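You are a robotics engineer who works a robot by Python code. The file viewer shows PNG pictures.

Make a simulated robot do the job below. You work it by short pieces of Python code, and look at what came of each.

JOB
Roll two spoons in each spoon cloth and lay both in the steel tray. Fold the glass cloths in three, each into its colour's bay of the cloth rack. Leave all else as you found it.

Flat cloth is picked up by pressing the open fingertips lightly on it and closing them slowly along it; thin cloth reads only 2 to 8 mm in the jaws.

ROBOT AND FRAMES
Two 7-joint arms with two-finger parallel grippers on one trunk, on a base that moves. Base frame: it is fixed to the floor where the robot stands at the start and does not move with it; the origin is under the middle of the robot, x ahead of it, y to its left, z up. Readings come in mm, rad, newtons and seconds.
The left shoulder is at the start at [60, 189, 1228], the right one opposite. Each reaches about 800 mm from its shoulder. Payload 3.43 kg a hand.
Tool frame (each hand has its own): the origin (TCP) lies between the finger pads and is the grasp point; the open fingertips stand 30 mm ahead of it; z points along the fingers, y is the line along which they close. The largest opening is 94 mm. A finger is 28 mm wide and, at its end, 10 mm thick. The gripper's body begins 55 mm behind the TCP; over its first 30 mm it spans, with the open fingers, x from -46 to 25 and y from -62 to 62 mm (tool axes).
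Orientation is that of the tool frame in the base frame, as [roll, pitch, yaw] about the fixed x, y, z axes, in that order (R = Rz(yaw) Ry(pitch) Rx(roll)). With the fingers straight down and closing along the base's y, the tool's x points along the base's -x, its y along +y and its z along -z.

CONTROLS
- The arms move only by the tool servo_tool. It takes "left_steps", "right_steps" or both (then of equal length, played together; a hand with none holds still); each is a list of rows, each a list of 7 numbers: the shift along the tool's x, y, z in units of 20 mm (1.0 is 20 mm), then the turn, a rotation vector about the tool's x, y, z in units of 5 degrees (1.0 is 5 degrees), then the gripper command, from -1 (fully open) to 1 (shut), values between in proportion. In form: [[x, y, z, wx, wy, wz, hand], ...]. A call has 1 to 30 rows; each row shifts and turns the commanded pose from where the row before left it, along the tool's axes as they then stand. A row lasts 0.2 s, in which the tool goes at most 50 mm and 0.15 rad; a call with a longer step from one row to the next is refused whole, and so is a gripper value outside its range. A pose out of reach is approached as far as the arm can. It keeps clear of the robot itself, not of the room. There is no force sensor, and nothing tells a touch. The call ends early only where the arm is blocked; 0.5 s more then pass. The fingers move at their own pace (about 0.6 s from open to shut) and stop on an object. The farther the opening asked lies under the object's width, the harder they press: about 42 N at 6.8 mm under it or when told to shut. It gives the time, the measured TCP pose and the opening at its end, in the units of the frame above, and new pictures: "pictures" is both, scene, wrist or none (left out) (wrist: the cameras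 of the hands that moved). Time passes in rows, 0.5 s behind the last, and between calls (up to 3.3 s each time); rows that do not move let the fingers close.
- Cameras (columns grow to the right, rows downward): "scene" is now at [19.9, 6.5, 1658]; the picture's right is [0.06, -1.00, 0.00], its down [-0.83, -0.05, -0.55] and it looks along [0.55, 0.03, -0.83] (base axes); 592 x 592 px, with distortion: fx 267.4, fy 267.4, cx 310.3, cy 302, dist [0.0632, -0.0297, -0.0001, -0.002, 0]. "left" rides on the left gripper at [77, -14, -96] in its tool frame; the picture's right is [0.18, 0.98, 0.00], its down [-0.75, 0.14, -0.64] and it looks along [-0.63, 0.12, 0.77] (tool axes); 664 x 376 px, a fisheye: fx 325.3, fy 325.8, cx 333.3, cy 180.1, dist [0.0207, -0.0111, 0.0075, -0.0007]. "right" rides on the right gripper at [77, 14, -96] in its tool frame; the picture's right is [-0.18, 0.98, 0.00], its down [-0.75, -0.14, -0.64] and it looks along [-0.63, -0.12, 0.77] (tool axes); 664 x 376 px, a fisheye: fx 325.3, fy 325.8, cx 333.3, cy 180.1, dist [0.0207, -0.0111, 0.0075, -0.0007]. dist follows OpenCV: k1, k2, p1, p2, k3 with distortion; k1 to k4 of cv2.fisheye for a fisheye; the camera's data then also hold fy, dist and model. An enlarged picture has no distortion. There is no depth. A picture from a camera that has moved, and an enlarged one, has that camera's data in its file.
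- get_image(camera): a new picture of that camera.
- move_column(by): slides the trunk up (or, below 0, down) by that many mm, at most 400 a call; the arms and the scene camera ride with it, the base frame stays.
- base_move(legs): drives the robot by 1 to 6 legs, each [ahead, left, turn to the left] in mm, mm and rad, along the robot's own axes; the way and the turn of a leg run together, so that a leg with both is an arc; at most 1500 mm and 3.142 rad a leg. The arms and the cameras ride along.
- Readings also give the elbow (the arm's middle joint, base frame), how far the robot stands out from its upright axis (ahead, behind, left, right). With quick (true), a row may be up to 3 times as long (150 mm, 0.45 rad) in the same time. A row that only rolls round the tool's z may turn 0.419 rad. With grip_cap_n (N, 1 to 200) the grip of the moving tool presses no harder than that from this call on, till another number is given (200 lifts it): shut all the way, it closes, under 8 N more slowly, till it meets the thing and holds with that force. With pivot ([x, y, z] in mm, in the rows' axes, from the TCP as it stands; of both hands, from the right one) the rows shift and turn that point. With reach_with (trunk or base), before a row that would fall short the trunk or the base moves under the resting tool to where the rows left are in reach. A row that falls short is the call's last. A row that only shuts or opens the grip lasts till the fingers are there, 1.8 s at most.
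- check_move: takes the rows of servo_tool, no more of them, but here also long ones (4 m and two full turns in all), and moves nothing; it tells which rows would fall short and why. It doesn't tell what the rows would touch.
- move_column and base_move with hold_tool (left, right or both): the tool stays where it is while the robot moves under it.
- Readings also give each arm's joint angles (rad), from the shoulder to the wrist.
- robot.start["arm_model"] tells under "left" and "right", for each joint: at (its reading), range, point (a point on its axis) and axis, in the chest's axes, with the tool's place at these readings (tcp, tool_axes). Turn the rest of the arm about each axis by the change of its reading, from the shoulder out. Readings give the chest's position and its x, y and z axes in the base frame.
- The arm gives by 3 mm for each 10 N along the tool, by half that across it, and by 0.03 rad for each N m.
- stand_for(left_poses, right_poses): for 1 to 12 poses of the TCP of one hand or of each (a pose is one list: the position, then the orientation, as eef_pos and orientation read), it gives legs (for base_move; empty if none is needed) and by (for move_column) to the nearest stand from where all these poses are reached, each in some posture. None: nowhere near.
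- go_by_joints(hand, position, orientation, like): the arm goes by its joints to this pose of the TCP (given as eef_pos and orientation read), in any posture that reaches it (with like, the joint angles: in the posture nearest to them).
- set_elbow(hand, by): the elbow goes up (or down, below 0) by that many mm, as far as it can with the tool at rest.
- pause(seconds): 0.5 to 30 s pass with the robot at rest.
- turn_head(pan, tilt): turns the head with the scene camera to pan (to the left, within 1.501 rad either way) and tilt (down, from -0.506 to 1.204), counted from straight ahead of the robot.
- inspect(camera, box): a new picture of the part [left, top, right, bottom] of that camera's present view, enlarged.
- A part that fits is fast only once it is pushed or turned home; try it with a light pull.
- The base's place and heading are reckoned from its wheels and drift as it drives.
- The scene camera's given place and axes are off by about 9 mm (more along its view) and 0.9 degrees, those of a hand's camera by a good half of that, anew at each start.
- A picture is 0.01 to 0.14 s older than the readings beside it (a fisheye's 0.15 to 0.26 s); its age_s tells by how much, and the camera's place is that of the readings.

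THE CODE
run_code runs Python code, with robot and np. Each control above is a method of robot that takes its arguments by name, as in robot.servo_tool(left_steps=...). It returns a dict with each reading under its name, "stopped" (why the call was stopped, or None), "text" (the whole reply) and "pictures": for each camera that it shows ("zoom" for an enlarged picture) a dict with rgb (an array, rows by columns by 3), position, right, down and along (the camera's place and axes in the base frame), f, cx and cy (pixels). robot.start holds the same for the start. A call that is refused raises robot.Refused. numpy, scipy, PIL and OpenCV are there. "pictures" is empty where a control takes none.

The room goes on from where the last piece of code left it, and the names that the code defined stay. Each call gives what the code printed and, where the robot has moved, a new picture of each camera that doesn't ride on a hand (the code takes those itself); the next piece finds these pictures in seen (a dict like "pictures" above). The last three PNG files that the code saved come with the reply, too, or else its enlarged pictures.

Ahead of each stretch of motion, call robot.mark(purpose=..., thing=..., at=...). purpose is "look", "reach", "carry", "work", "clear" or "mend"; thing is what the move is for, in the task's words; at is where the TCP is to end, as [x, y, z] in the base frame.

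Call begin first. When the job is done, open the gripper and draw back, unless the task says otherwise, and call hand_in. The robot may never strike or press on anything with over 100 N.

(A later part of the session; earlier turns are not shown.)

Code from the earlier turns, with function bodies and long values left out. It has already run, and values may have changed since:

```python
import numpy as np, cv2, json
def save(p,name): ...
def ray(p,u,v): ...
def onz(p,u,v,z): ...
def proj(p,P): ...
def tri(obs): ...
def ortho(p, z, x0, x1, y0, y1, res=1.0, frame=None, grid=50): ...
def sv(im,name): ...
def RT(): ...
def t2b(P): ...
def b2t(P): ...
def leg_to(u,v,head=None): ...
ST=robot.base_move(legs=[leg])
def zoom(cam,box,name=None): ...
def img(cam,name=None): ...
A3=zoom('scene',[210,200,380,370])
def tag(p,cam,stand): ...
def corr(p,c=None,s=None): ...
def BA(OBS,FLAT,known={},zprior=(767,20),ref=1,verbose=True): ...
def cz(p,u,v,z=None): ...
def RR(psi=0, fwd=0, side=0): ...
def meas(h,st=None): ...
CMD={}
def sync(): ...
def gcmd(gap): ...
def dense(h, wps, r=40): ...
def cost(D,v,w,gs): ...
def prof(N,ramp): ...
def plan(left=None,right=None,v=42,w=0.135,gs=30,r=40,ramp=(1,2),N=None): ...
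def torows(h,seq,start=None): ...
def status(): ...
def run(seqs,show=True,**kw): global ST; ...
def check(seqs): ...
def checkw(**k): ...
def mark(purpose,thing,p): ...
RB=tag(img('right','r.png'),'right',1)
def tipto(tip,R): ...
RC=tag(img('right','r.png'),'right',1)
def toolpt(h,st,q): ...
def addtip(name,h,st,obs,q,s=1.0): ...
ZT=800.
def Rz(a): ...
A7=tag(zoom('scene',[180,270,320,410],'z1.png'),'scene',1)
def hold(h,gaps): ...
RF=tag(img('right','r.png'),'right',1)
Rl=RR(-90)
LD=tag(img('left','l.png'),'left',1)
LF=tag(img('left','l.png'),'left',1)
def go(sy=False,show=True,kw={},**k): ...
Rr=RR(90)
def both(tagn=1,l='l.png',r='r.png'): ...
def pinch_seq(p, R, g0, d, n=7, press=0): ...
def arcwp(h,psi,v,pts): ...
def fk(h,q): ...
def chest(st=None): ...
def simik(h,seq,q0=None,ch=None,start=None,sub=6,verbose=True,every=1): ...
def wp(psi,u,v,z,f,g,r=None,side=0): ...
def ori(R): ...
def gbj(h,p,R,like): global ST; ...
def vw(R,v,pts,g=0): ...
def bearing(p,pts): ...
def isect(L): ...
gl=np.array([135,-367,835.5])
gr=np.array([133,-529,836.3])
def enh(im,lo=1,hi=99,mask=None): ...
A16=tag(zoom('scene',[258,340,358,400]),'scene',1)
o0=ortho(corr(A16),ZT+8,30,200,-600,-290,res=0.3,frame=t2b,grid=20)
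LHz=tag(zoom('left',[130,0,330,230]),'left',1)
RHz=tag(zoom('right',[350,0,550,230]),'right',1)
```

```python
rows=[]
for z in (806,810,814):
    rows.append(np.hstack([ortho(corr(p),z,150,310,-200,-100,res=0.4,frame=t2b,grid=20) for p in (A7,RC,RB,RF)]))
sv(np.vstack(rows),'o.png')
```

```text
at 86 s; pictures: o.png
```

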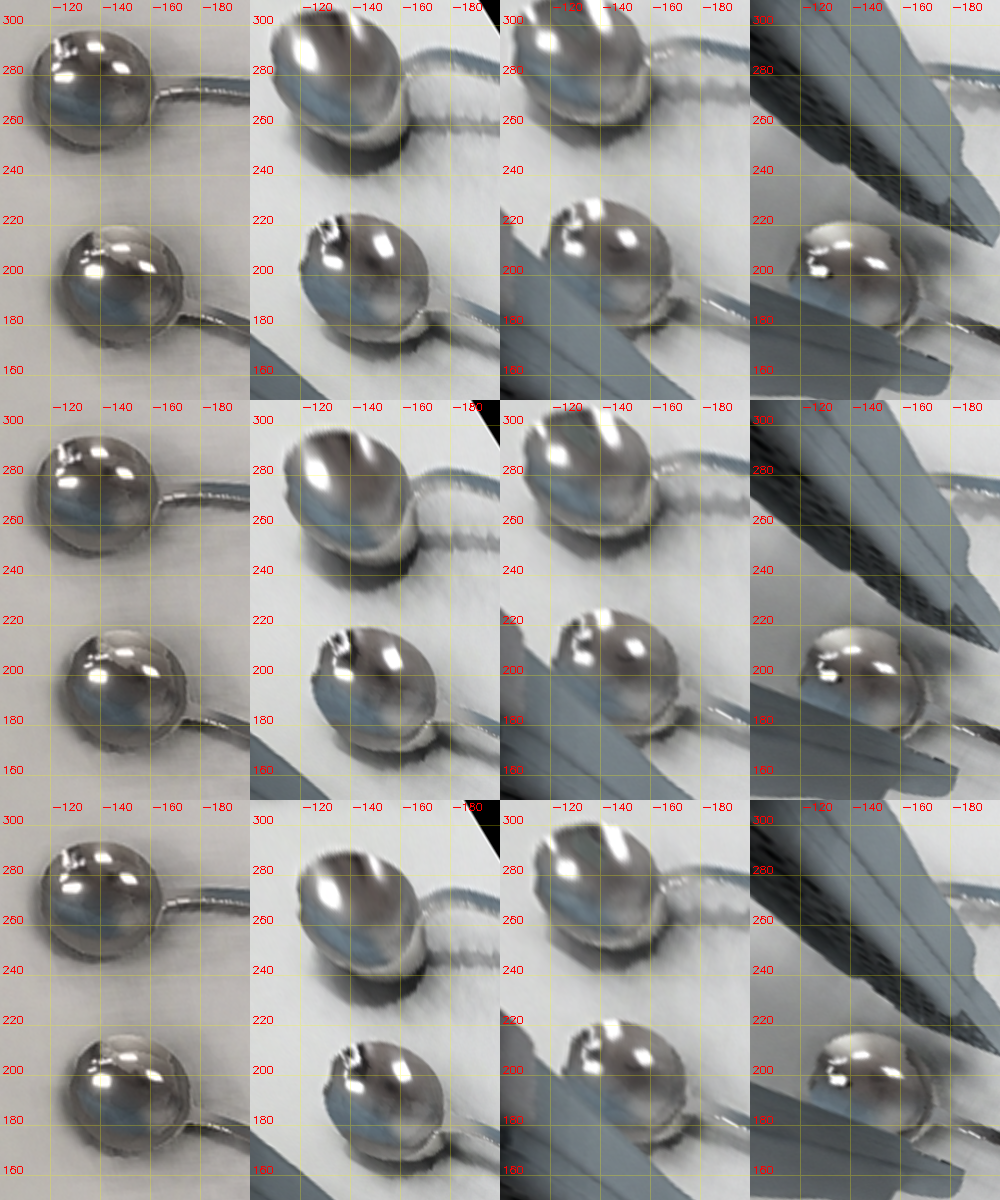

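```python
mark('mend','brown roll',[138,-448,833])
s=plan(left=[([150,-440,900],Rl,70),([138,-448,870],Rl,70),([138,-448,833.3],Rl,70)],right=[([190,-690,945],Rr,38)],v=32,r=25)
simik('left',s['left'],every=9);simik('right',s['right'],every=9)
r=check(s)
run(s,grip_cap_n=200)
LH,RH=both()
```

```text
l 0 [197.0, -378.0, 926.0] [-0.27, 0.94, -0.04, 2.08, 0.0, 0.16, -1.32] 
l 6 [138.0, -448.0, 833.0] [-0.52, 0.92, 0.52, 1.7, 0.12, 0.0, -1.18] 
r 0 [202.0, -544.0, 933.0] [-0.34, 0.34, 1.08, 1.27, -0.0, 0.45, -1.23] 
r 6 [190.0, -690.0, 945.0] [0.08, 0.2, 1.13, 1.41, -0.0, 0.4, -1.64] 
7 rows: every row is in reach
left at [ 137.7 -449.1  832.5] err [-0.3 -1.1 -0.8] rot err [-0.2  0.3 -0.2] gap 70.3 q [-0.53, 1.13, 0.13, 1.94, -0.08, -0.06, -0.97]
right at [ 190.7 -690.8  943.6] err [ 0.7 -0.8 -1.4] rot err [ 0.2 -0.1 -0.1] gap 37.6 q [0.09, 0.22, 1.12, 1.41, 0.01, 0.39, -1.66]
t 89.1 stopped None base [-205.5 -474.5] chest z 1226.9 out [442.0, 249.0, 278.0, 323.0]
at 89 s; pictures: scene, l.png, r.png
```

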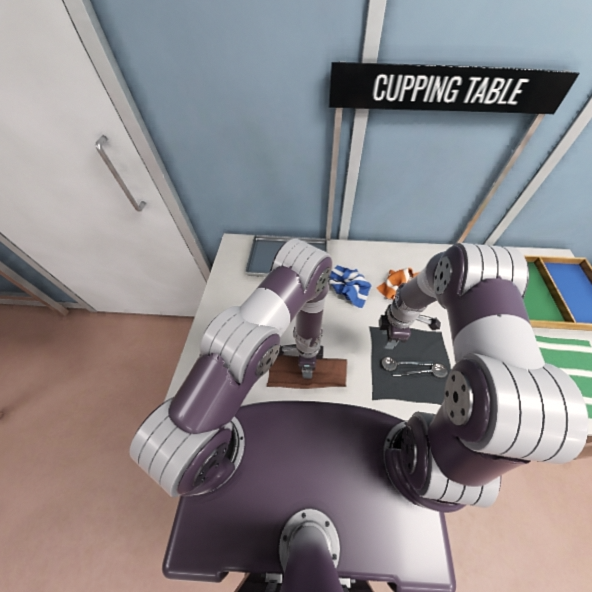

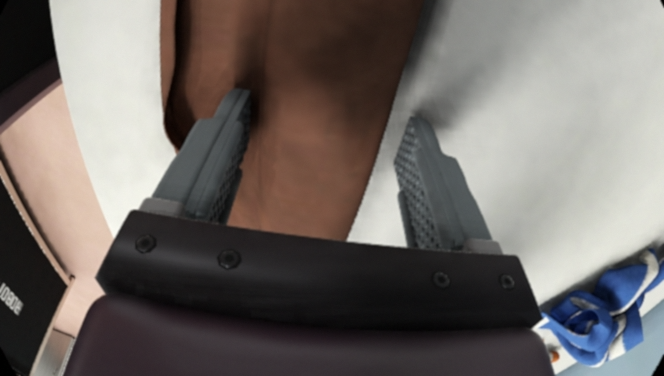

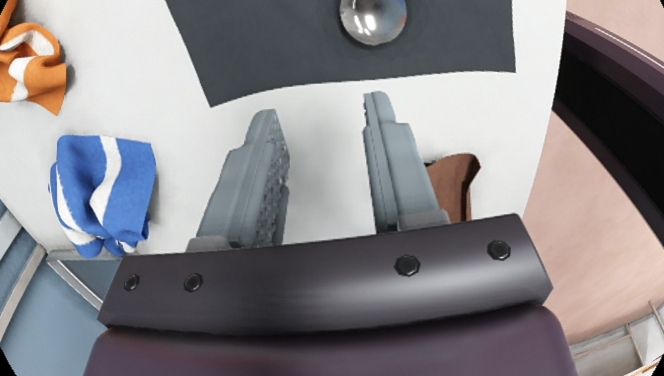

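```python
gl=np.array([138,-448,833.5])
run({'left':[(gl,Rl,g) for g in (60,50,42,34,27,20,13,6,0)]})
LH=tag(img('left','l.png'),'left',1)
A16=tag(zoom('scene',[258,335,358,400],'z1.png'),'scene',1)
```

```text
STOPPED time_s: 92.3
left_eef_pos: [542.0, -63.1, 832.9]
left_orientation: [-3.14, 0.0, 1.912]
left_finger_gap: 12.6
left_joint angles: [-0.529, 1.124, 0.136, 1.936, -0.012, -0.052, -1.037]
left_elbow: [519.3, -57.5, 1308.6]
right_eef_pos: [671.8, -273.1, 943.6]
right_orientation: [-3.14, 0.004, -1.231]
right_finger_gap: 37.6
right_joint angles: [0.089, 0.218, 1.115, 1.414, 0.014, 0.391, -1.663]
right_elbow: [537.3, -308.3, 1385.9]
left joints allow a turn about the tool's z of: [4.712, -6.283]
trunk travel left (down, up): [-799.0, 191.0]
robot x, y, heading: [226.1, -202.1, 0.348]
stands out: [442.0, 249.0, 278.0, 323.0]
chest position: [230.2, -202.1, 1226.9]
chest axes: [[0.9402, 0.3406, -0.0017], [-0.3406, 0.9402, 0.0008], [0.0018, -0.0002, 1.0]]
head pan, tilt: [0.063, 0.981]
stopped in row 7 (left hand): the arm was blocked; the commanded pose is now the measured one
at 93 s; pictures: scene, l.png, z1.png
```

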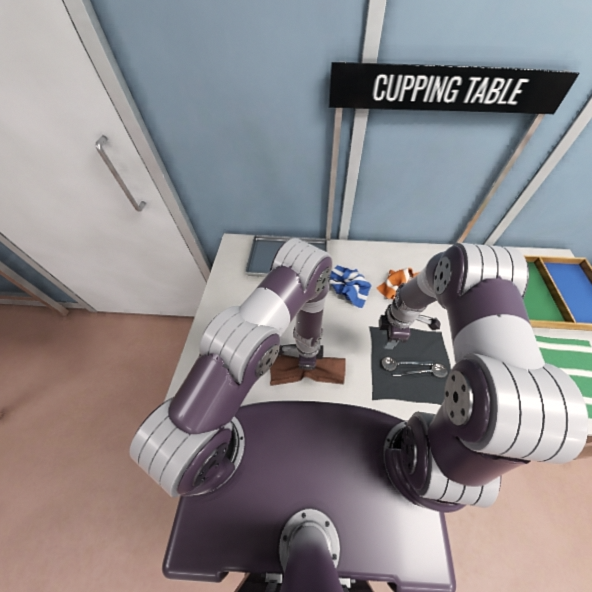

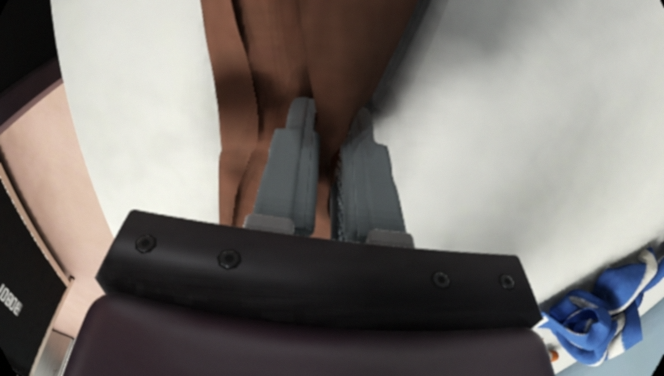

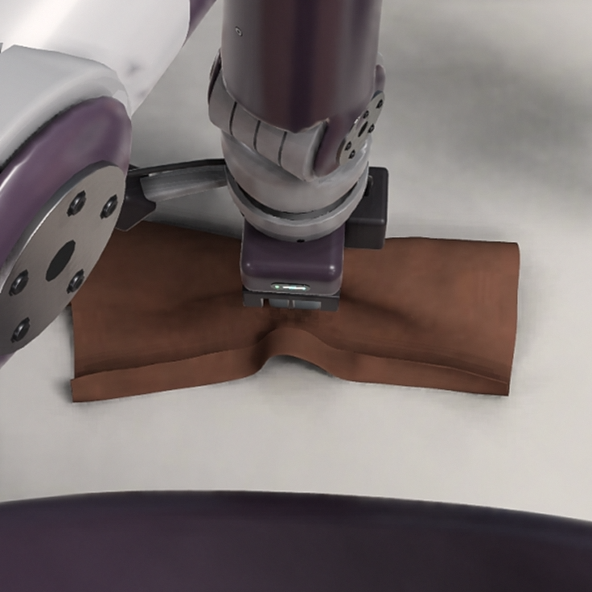

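```python
gl=CMD['left'][0].copy()
ok=run({'left':[(gl,Rl,g) for g in (6,0,0)]})
if ok:
    go(left=[(gl+[4,0,30],Rl,0)],v=14)
LH=tag(img('left','l.png'),'left',1); RH=tag(zoom('right',[380,100,540,260],'rz.png'),'right',1)
A16=tag(zoom('scene',[258,330,358,400],'z1.png'),'scene',1)
```

```text
left at [ 137.5 -449.5  833. ] err [-1.2 -0.1  0.1] rot err [0.2 0.  0.1] gap 11.1 q [-0.53, 1.12, 0.14, 1.94, 0.05, -0.05, -1.1]
right at [ 190.6 -690.8  943.6] err [0. 0. 0.] rot err [0. 0. 0.] gap 37.6 q [0.09, 0.22, 1.12, 1.41, 0.01, 0.39, -1.66]
t 96.8 stopped None base [-205.5 -474.5] chest z 1226.9 out [442.0, 249.0, 278.0, 323.0]
left at [ 141.9 -450.1  864.2] err [-0.9 -0.7  1.3] rot err [0.1 0.1 0.1] gap 11.7 q [-0.52, 1.04, 0.11, 2.0, 0.07, -0.01, -1.12]
right at [ 190.7 -690.8  943.6] err [0.1 0.1 0. ] rot err [0. 0. 0.] gap 37.6 q [0.09, 0.22, 1.12, 1.41, 0.01, 0.39, -1.66]
t 98.1 stopped None base [-205.5 -474.5] chest z 1226.9 out [442.0, 249.0, 278.0, 323.0]
at 98 s; pictures: scene, l.png, rz.png, z1.png
```

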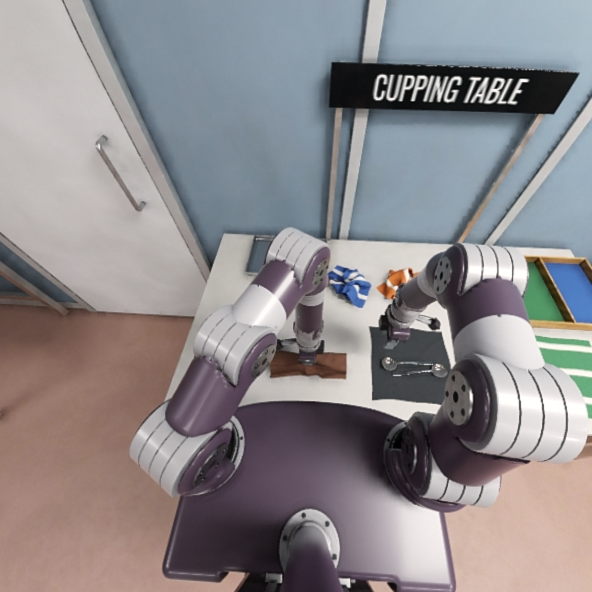

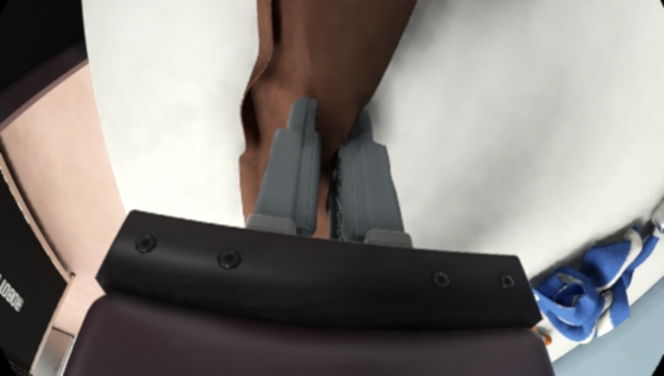

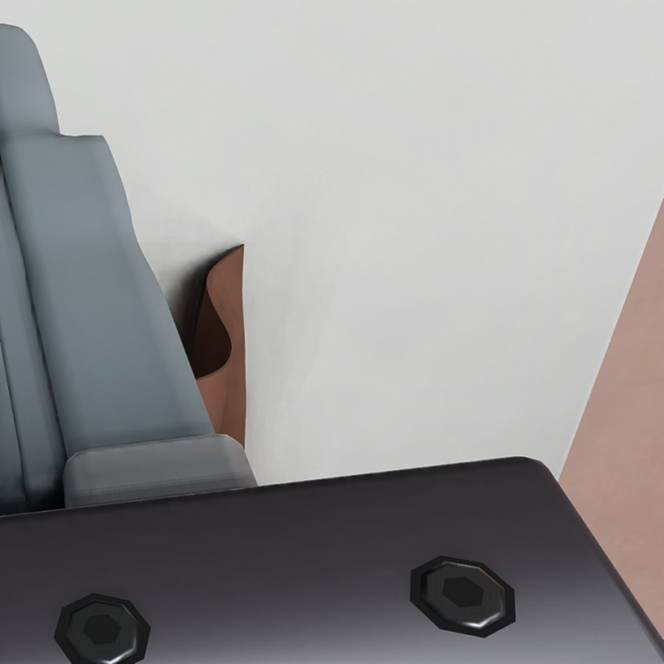

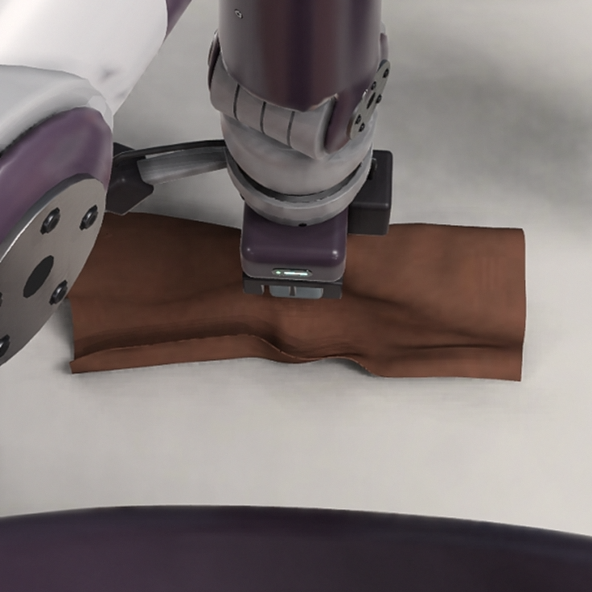

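```python
mark('carry','brown roll',[650,-335,836])
s=plan(left=[([160,-440,915],Rl,0),([260,-380,945],Rl,0)],v=28,r=40)
simik('left',s['left'],every=2)
if run(s):
    A16=tag(zoom('scene',[240,270,370,380],'z1.png'),'scene',1)
    LH=tag(img('left','l.png'),'left',1)
```

```text
l 0 [147.0, -447.0, 875.0] [-0.51, 0.95, 0.21, 1.95, 0.04, 0.03, -1.11] 
l 2 [174.0, -432.0, 916.0] [-0.43, 0.87, 0.16, 1.97, 0.01, 0.15, -1.16] 
l 4 [217.0, -406.0, 932.0] [-0.32, 0.88, 0.11, 1.89, 0.01, 0.27, -1.26] 
l 6 [253.0, -384.0, 943.0] [-0.24, 0.91, 0.06, 1.79, 0.0, 0.38, -1.34] 
l 7 [260.0, -380.0, 945.0] [-0.23, 0.92, 0.05, 1.77, 0.0, 0.4, -1.35] 
left at [ 256.9 -379.5  946.9] err [-3.1  0.5  1.9] rot err [-0.1  0.1 -0.1] gap 10.6 q [-0.23, 0.95, -0.04, 1.84, 0.0, 0.39, -1.34]
right at [ 190.6 -690.4  943.7] err [0.  0.4 0.1] rot err [0. 0. 0.] gap 37.6 q [0.09, 0.22, 1.12, 1.42, 0.01, 0.39, -1.66]
t 100.3 stopped None base [-205.5 -474.5] chest z 1226.0 out [511.0, 249.0, 267.0, 322.0]
at 101 s; pictures: scene, z1.png, l.png
```

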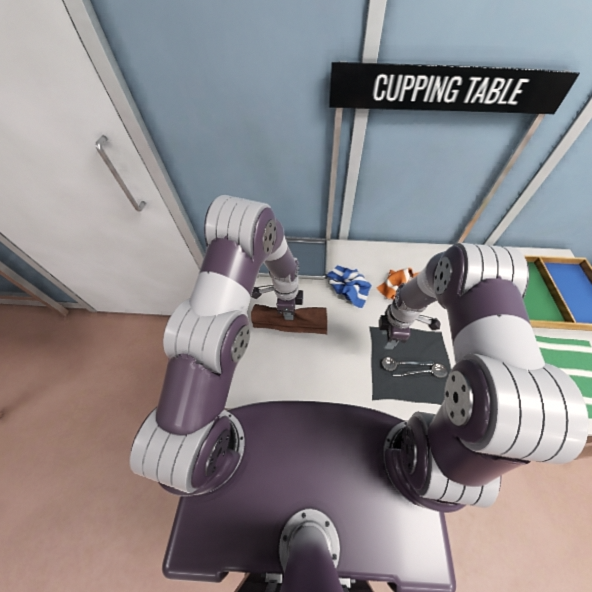

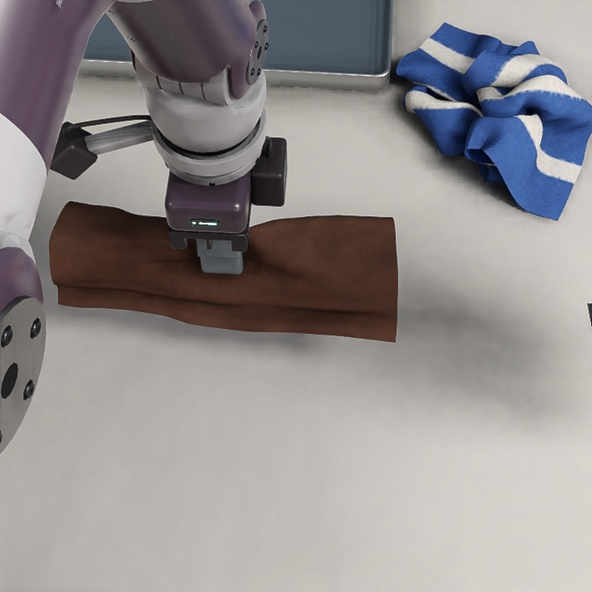

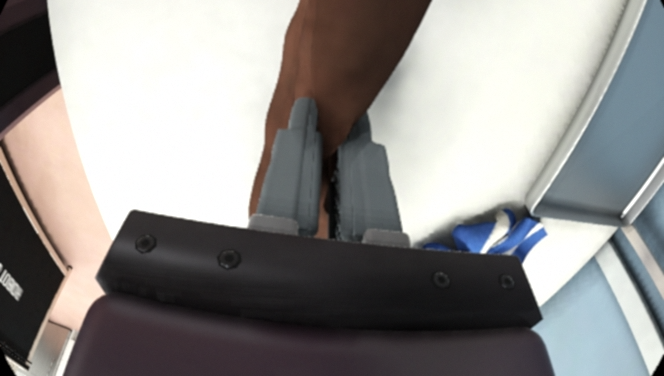

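```python
STAND=1
def drive(u,v,**k):
    global ST,STAND
    leg=leg_to(u,v,head=ST['robot x, y, heading'][2]); print(leg)
    ST=robot.base_move(legs=[leg],**k); STAND+=1
    if ST['stopped']: print(ST['text'])
    ST=robot.pause(seconds=0.5); sync(); status()
drive(0,-474)
B1=tag(zoom('scene',[200,260,400,400],'z1.png'),'scene',STAND)
LH,RH=both(STAND)
```

```text
[205.5193517189241, -0.7813870135074978, 0.0]
left at [ 466.3 -377.8  946.9] err [0. 0. 0.] rot err [0. 0. 0.] gap 10.5 q [-0.23, 0.95, -0.04, 1.84, 0.0, 0.39, -1.34]
right at [ 400.6 -686.8  942.4] err [0. 0. 0.] rot err [0. 0. 0.] gap 37.6 q [0.09, 0.22, 1.12, 1.42, 0.01, 0.39, -1.66]
t 106.7 stopped None base [   4.1 -474.2] chest z 1226.7 out [511.0, 237.0, 267.0, 322.0]
at 107 s; pictures: scene, z1.png, l.png, r.png
```

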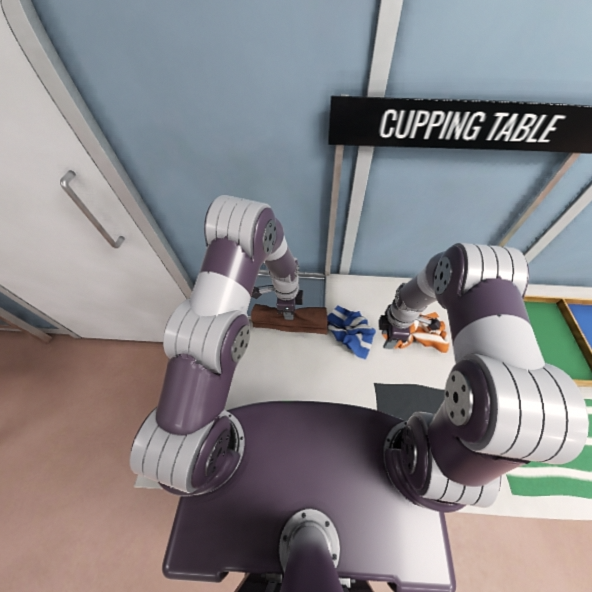

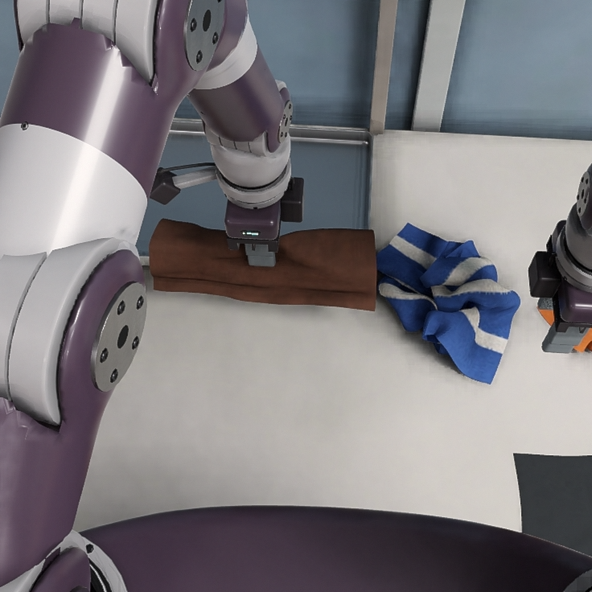

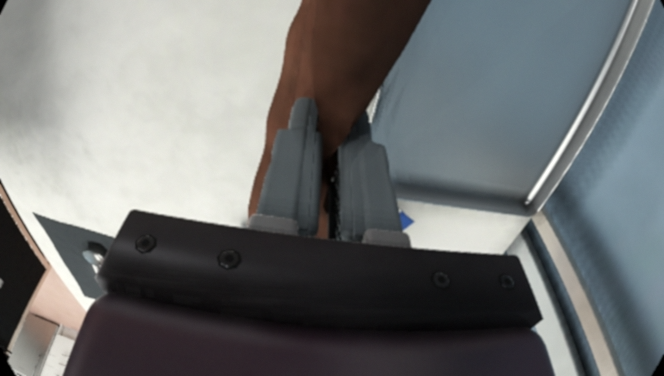

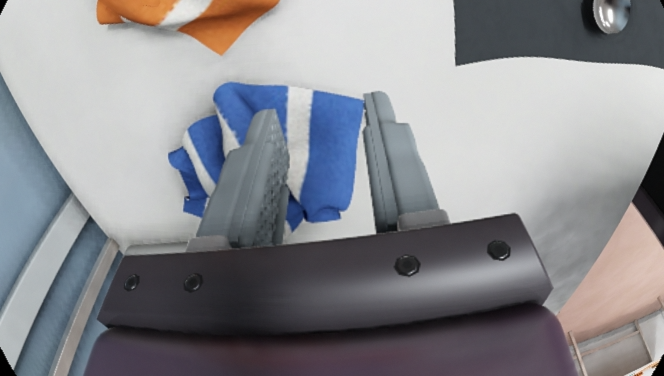

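```python
print('dFL',cz(B1,514,453),cz(RH,455,66),'was 303.5,-667')
print('tray FR',cz(B1,371,130,ZT+22),cz(LH,533,212,ZT+22),'tray right',cz(B1,369,225,ZT+22),'near',cz(B1,145,259,ZT+22))
print('roll',cz(B1,160,220,925),cz(B1,375,231,925),cz(B1,151,265,925),cz(B1,377,278,925))
for z in (850,865,880): print('tail end',z,cz(B1,154,291,z),cz(B1,375,310,z),cz(B1,262,302,z))
print('post',cz(B1,378,133))
print(tri([(corr(B1),371,130),(corr(LH),533,212),(corr(A3),406,135)]))
sv(ortho(corr(LH),ZT+22,480,800,-560,-130,res=0.7,frame=t2b,grid=50),'o.png')
```

```text
dFL [ 305.  -668.5  800. ] [ 300.7 -661.8  800. ] was 303.5,-667
tray FR [ 732.1 -494.8  822. ] [ 721.1 -489.   822. ] tray right [ 576.6 -497.7  822. ] near [ 506.1 -224.5  822. ]
roll [ 499.1 -260.9  925. ] [ 502.7 -501.   925. ] [ 441.3 -261.7  925. ] [ 443.4 -505.   925. ]
tail end 850 [ 448.7 -251.   850. ] [ 443.1 -507.8  850. ] [ 443.8 -377.4  850. ]
tail end 865 [ 441.1 -255.   865. ] [ 435.5 -507.1  865. ] [ 436.2 -379.1  865. ]
tail end 880 [ 433.4 -258.9  880. ] [ 427.9 -506.3  880. ] [ 428.6 -380.7  880. ]
post [ 745.7 -505.5  800. ]
(array([1121.1,   92.2,  812.7]), [3.5, 3.0, 1.4])
at 107 s; pictures: o.png
```

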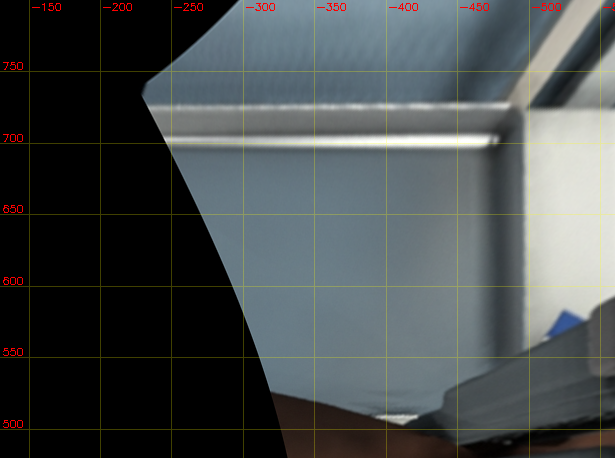

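```python
s=plan(left=[wp(-90,560,-345,912,8,0),wp(-90,696,-329,900,24,0,r=25),wp(-90,703,-329,872,24,0,r=8)],v=32,r=40)
simik('left',s['left'],every=3); check(s)
s2=[wp(-90,668,-329,838,18,0),wp(-90,638,-329,808,10,0)]
checkw(left=[(x[0],x[1]) for x in s['left'][1::2]]+[(x[0],x[1]) for x in s2])
```

```text
l 0 [480.0, -373.0, 946.0] [-0.21, 0.97, -0.05, 1.8, -0.0, 0.4, -1.36] 
l 3 [563.0, -346.0, 941.0] [-0.13, 1.12, -0.11, 1.55, -0.04, 0.43, -1.41] 
l 6 [649.0, -333.0, 931.0] [-0.1, 1.31, -0.17, 1.26, -0.08, 0.39, -1.42] 
l 9 [691.0, -329.0, 899.0] [-0.09, 1.52, -0.21, 0.98, -0.07, 0.42, -1.43] 
10 rows: every row is in reach
every row is in reach
at 111 s; pictures: scene
```

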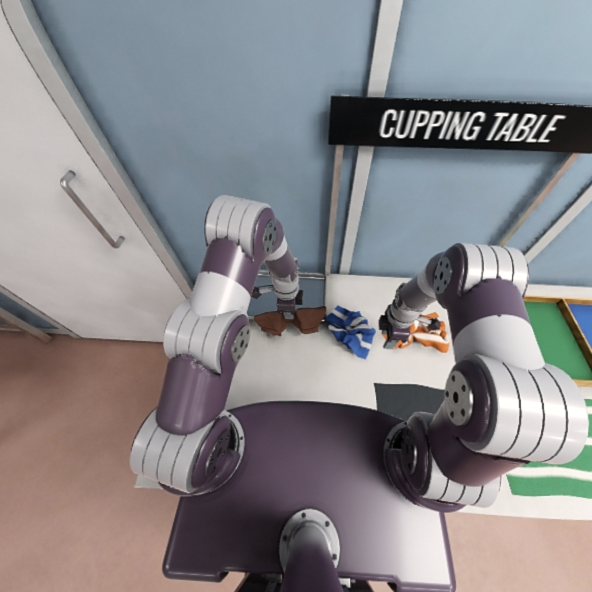

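```python
B2=tag(zoom('scene',[235,270,345,360],'z1.png'),'scene',STAND)
LH,RH=both(STAND)
```

```text
at 112 s; pictures: z1.png, l.png, r.png
```

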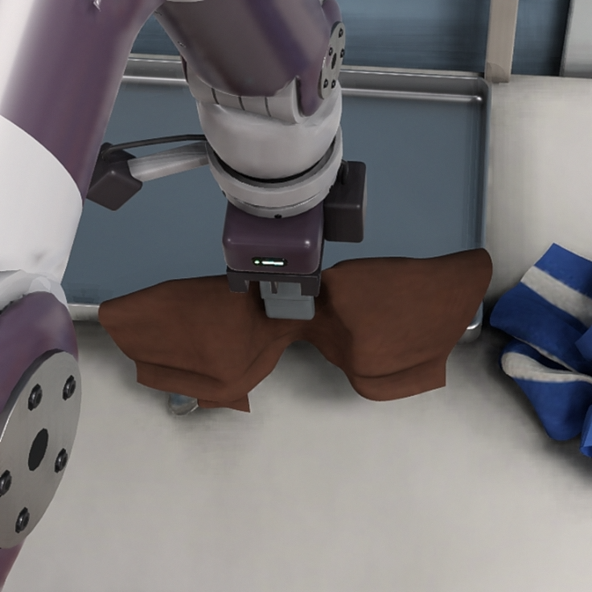

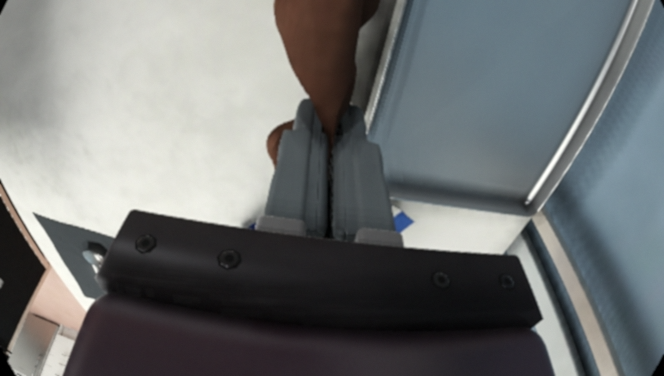

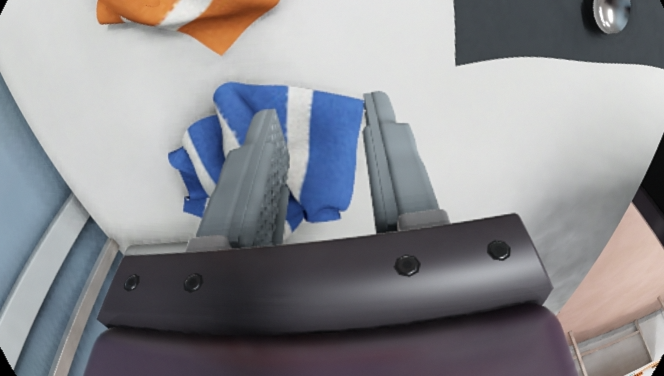

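```python
B3=tag(zoom('scene',[245,295,335,350],'z1.png'),'scene',STAND)
print(cz(B2,182,404,ZT+8),cz(B2,250,411,ZT+2),cz(B2,445,386,ZT+2),cz(B2,137,381,ZT+2))
zoom('left',[220,0,440,220],'lz.png')
zoom('right',[200,140,460,300],'rz.png');
```

```text
[ 447.1 -303.1  808. ] [ 448.2 -347.8  802. ] [ 476.4 -476.6  802. ] [ 464.8 -269.1  802. ]
at 112 s; pictures: z1.png, lz.png, rz.png
```

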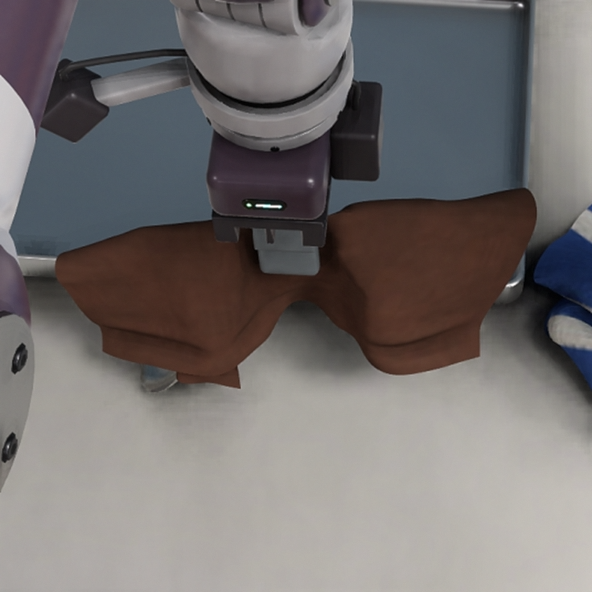

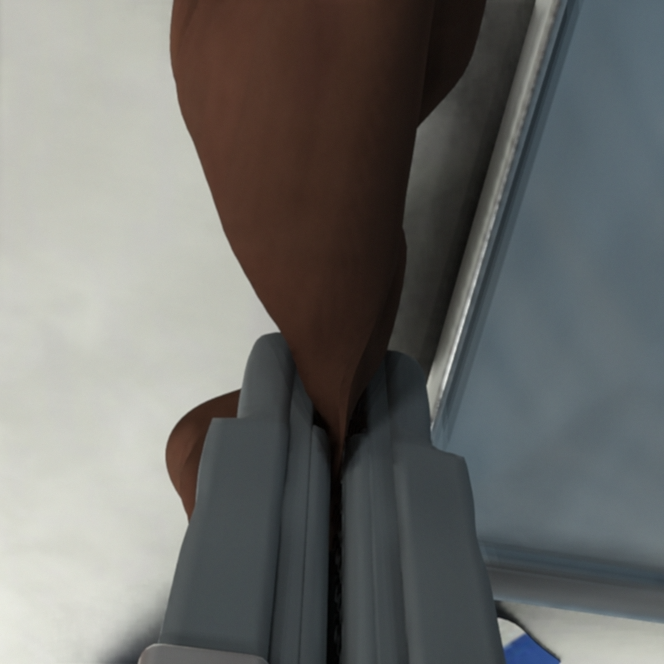

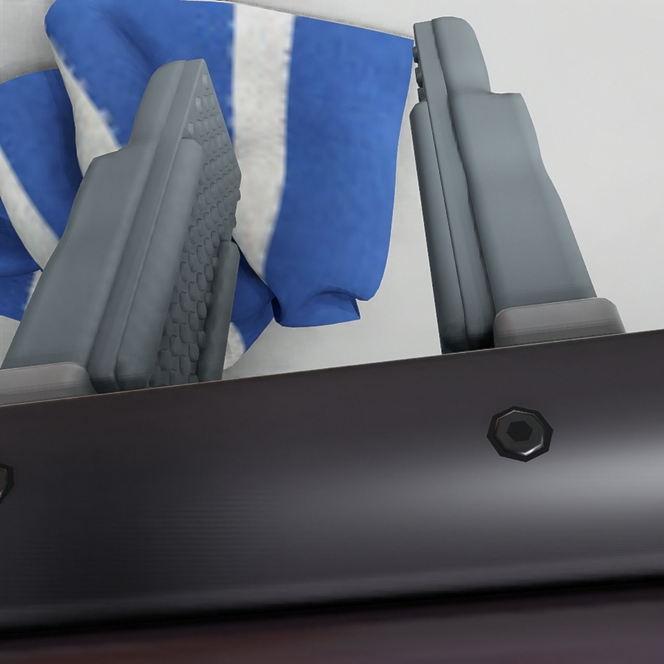

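```python
mark('mend','brown spoon cloth',[300,-378,947])
drive(-165,-474)
B4=tag(zoom('scene',[225,240,365,380],'z1.png'),'scene',STAND)
LH,RH=both(STAND)
```

```text
[-169.0838110624693, 1.5898129758648238, 0.0]
left at [ 292.9 -378.1  946.4] err [0. 0. 0.] rot err [0. 0. 0.] gap 6.2 q [-0.23, 0.95, -0.04, 1.84, 0.0, 0.39, -1.34]
right at [ 225.3 -688.5  944.4] err [0. 0. 0.] rot err [0. 0. 0.] gap 37.6 q [0.09, 0.22, 1.12, 1.42, 0.01, 0.39, -1.66]
t 114.2 stopped None base [-171.5 -475.4] chest z 1227.0 out [511.0, 247.0, 267.0, 322.0]
at 115 s; pictures: scene, z1.png, l.png, r.png
```

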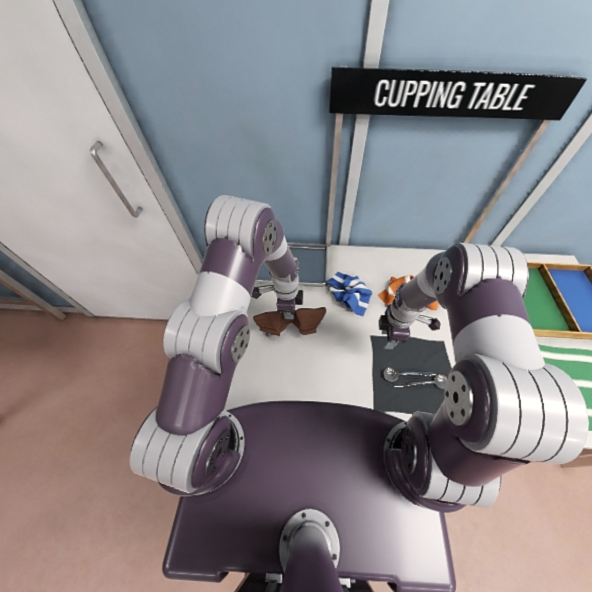

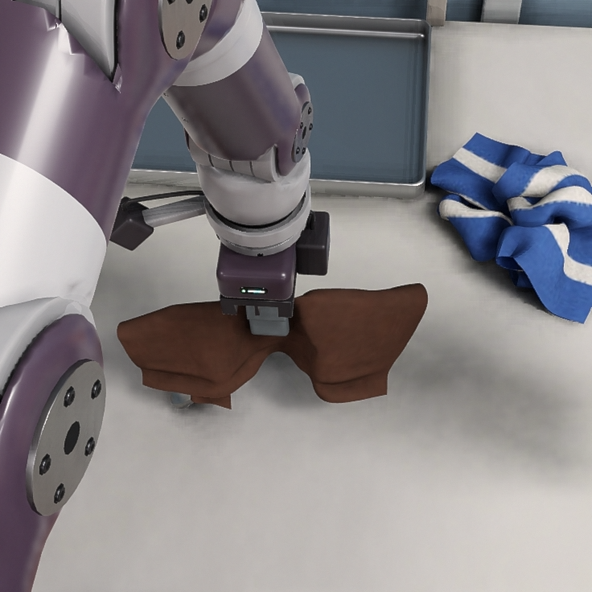

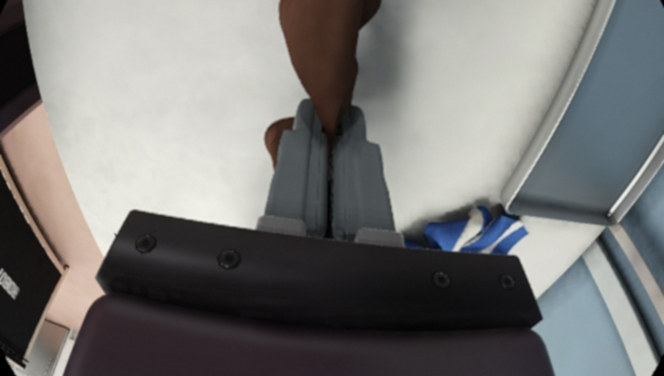

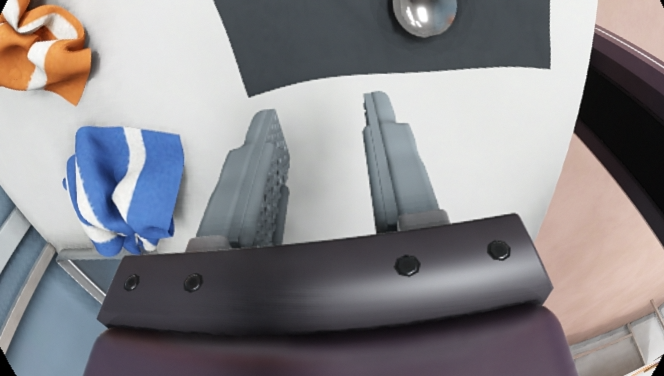

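```python
B5=tag(zoom('scene',[245,295,335,350]),'scene',STAND)
sv(cv2.resize(enh(B5['rgb'])[150:450],None,fx=2,fy=2,interpolation=cv2.INTER_CUBIC),'z1.png')
Lz=tag(zoom('left',[230,0,430,200]),'left',STAND); sv(enh(Lz['rgb']),'lz.png')
for z in (805,830,860): print(z,cz(B4,182,402,z),cz(B4,232,408,z),cz(B4,386,394,z),cz(B4,143,384,z),cz(B4,340,402,z))
for z in (900,930,950): print(z,cz(B4,118,327,z),cz(B4,425,287,z),cz(B4,277,352,z))
```

```text
805 [ 274.8 -299.9  805. ] [ 272.3 -342.8  805. ] [ 294.9 -472.1  805. ] [ 289.3 -264.1  805. ] [ 284.5 -433.5  805. ]
830 [ 262.7 -304.7  830. ] [ 260.2 -346.4  830. ] [ 282.2 -471.9  830. ] [ 276.8 -269.9  830. ] [ 272.1 -434.4  830. ]
860 [ 248.1 -310.4  860. ] [ 245.7 -350.7  860. ] [ 266.9 -471.8  860. ] [ 261.7 -276.9  860. ] [ 257.2 -435.6  860. ]
900 [ 289.9 -258.1  900. ] [ 345.  -497.9  900. ] [ 276.7 -385.1  900. ]
930 [ 272.9 -266.2  930. ] [ 325.9 -496.7  930. ] [ 260.3 -388.2  930. ]
950 [ 261.6 -271.6  950. ] [ 313.2 -495.9  950. ] [ 249.3 -390.3  950. ]
at 115 s; pictures: z1.png, lz.png
```

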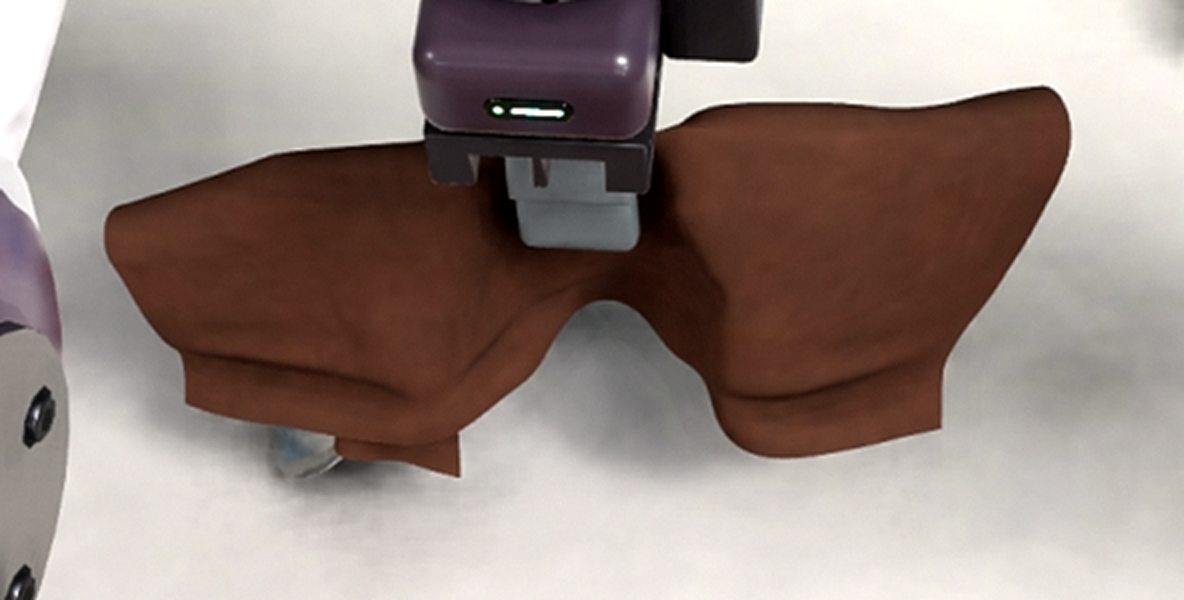

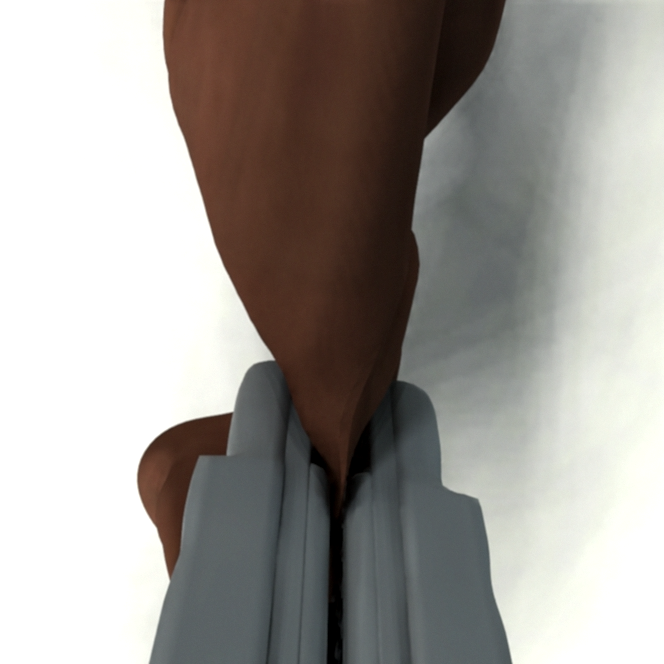

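```python
mark('mend','brown roll',[385,-335,838])
s=plan(left=[([325,-345,900],Rl,0),([385,-335,842],Rl,0)],v=18,r=25)
s['left']+=hold('left',[])+[(np.array([385,-335,842.]),Rl,g) for g in (12,26)]
run(s)
go(left=[([385,-335,890],Rl,40),([300,-230,930],Rl,30)],v=35)
B4=tag(zoom('scene',[225,270,345,360],'z1.png'),'scene',STAND)
LH,RH=both(STAND)
```

```text
left at [ 384.9 -333.8  842.4] err [-0.1  1.2  0.4] rot err [-0.2 -0.   0.1] gap 26.4 q [-0.11, 1.42, -0.1, 1.25, -0.0, 0.57, -1.47]
right at [ 225.7 -688.5  944.3] err [ 0.3  0.1 -0.1] rot err [0. 0. 0.] gap 37.6 q [0.09, 0.22, 1.12, 1.42, 0.01, 0.39, -1.66]
t 127.0 stopped None base [-171.5 -475.4] chest z 1227.0 out [603.0, 247.0, 261.0, 322.0]
left at [ 300.3 -229.3  929.7] err [ 0.3  0.7 -0.3] rot err [ 0.3 -0.  -0. ] gap 30.1 q [0.12, 0.96, 0.02, 1.79, -0.01, 0.37, -1.69]
right at [ 227.7 -688.1  943.4] err [ 2.4  0.4 -1. ] rot err [ 0.  -0.  -0.1] gap 37.6 q [0.09, 0.22, 1.12, 1.42, 0.01, 0.39, -1.66]
t 128.9 stopped None base [-171.5 -475.5] chest z 1227.6 out [519.0, 247.0, 345.0, 322.0]
at 129 s; pictures: scene, z1.png, l.png, r.png
```

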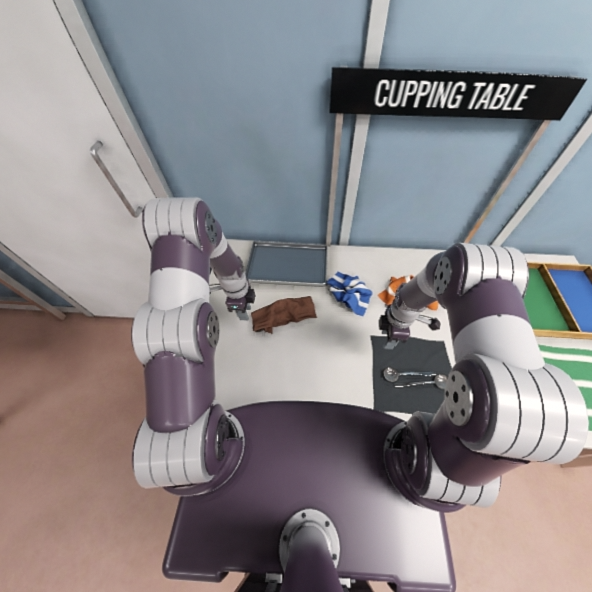

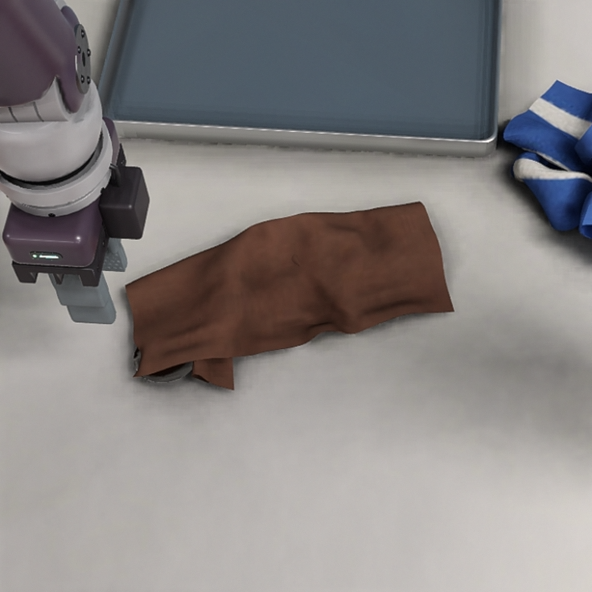

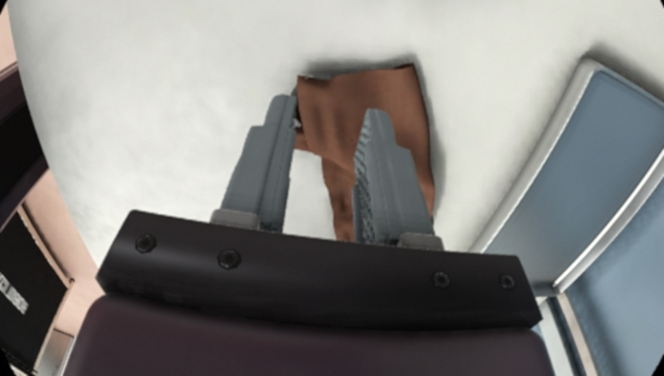

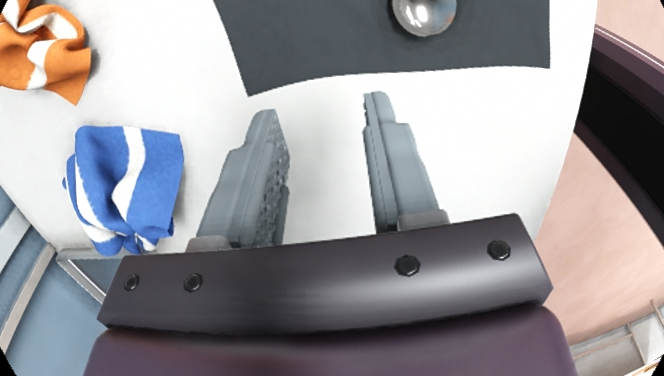

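```python
sv(ortho(corr(B4),ZT+5,250,480,-500,-200,res=0.3,frame=t2b,grid=20),'o.png')
Lz=tag(zoom('left',[250,40,450,240]),'left',STAND); sv(enh(Lz['rgb']),'lz.png')
B5=tag(zoom('scene',[245,290,305,345]),'scene',STAND); sv(enh(B5['rgb']),'z1.png')
P,e=tri([(corr(B4),134,376),(corr(LH),298,76)]); print(b2t(P),e)
P,e=tri([(corr(B4),126,285),(corr(LH),413,64)]); print(b2t(P),e)
print('dFL',cz(RH,248,97),'dNL',cz(RH,550,68))
```

```text
[ 282.  -241.2  811. ] [1.0, 1.0]
[ 362.4 -218.7  802.4] [1.4, 1.4]
dFL [ 299.  -661.8  800. ] dNL [  33.  -652.5  800. ]
at 129 s; pictures: o.png, lz.png, z1.png
```

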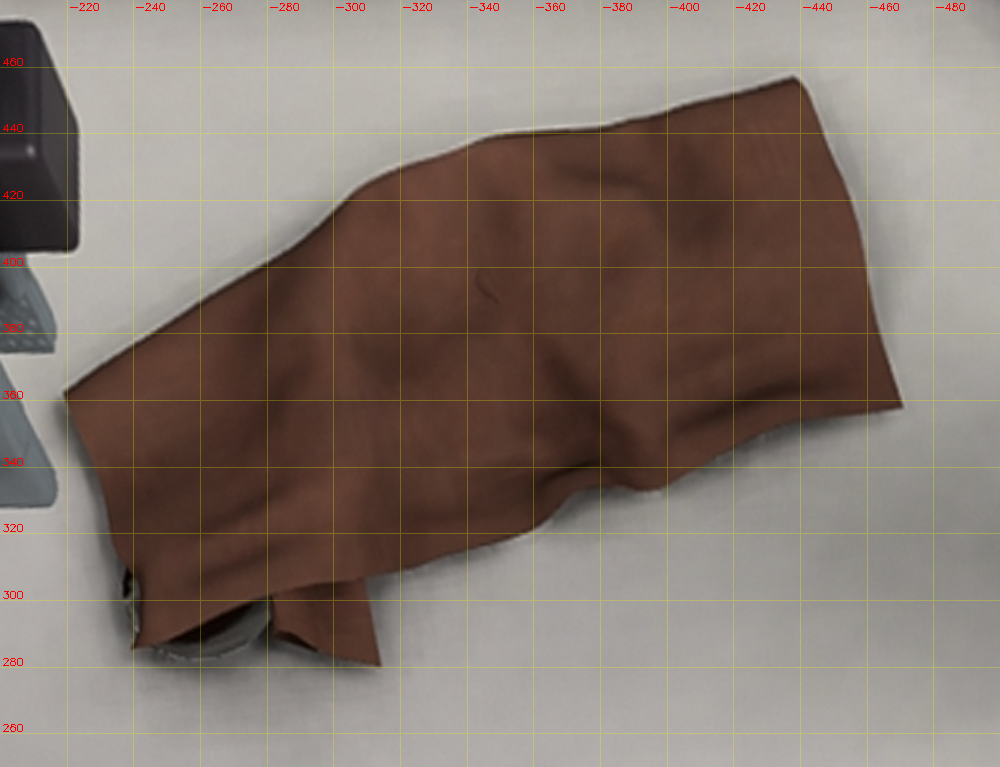

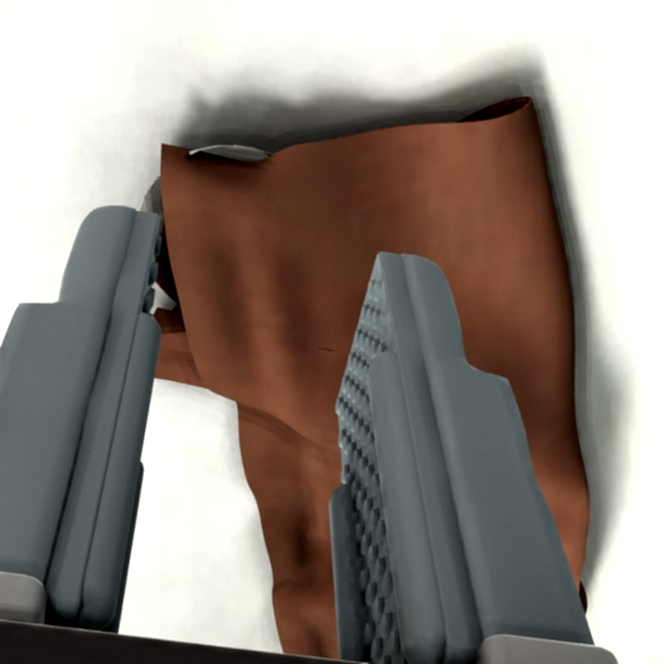

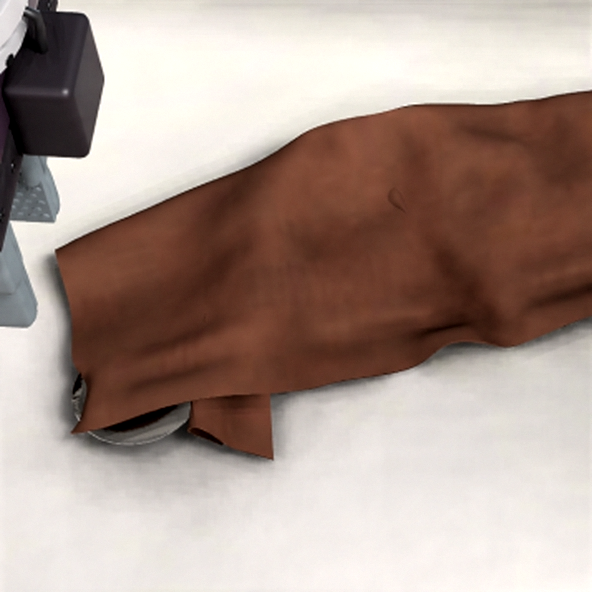

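```python
Rc=RR(103)
mark('mend','brown spoon cloth',[370,-449,830])
s=plan(right=[([355,-470,900],Rc,30),([370,-449,852],Rc,23)],v=35,r=35); check(s); run(s)
LH,RH=both(STAND,l=None)
sv(ortho(corr(RH),ZT+2,300,480,-520,-340,res=0.3,frame=t2b,grid=20),'o.png')
```

```text
11 rows: every row is in reach
left at [ 299.7 -228.5  931.5] err [-0.3  1.5  1.5] rot err [ 0.3  0.  -0. ] gap 30.1 q [0.12, 0.96, 0.02, 1.79, -0.02, 0.37, -1.69]
right at [ 372.7 -449.7  850.5] err [ 2.7 -0.7 -1.5] rot err [-0.2 -0.  -0.1] gap 22.3 q [-0.41, 1.24, 0.51, 0.57, -0.0, 0.82, -1.38]
t 132.5 stopped None base [-171.5 -475.4] chest z 1226.2 out [593.0, 247.0, 346.0, 274.0]
at 133 s; pictures: scene, r.png, o.png
```

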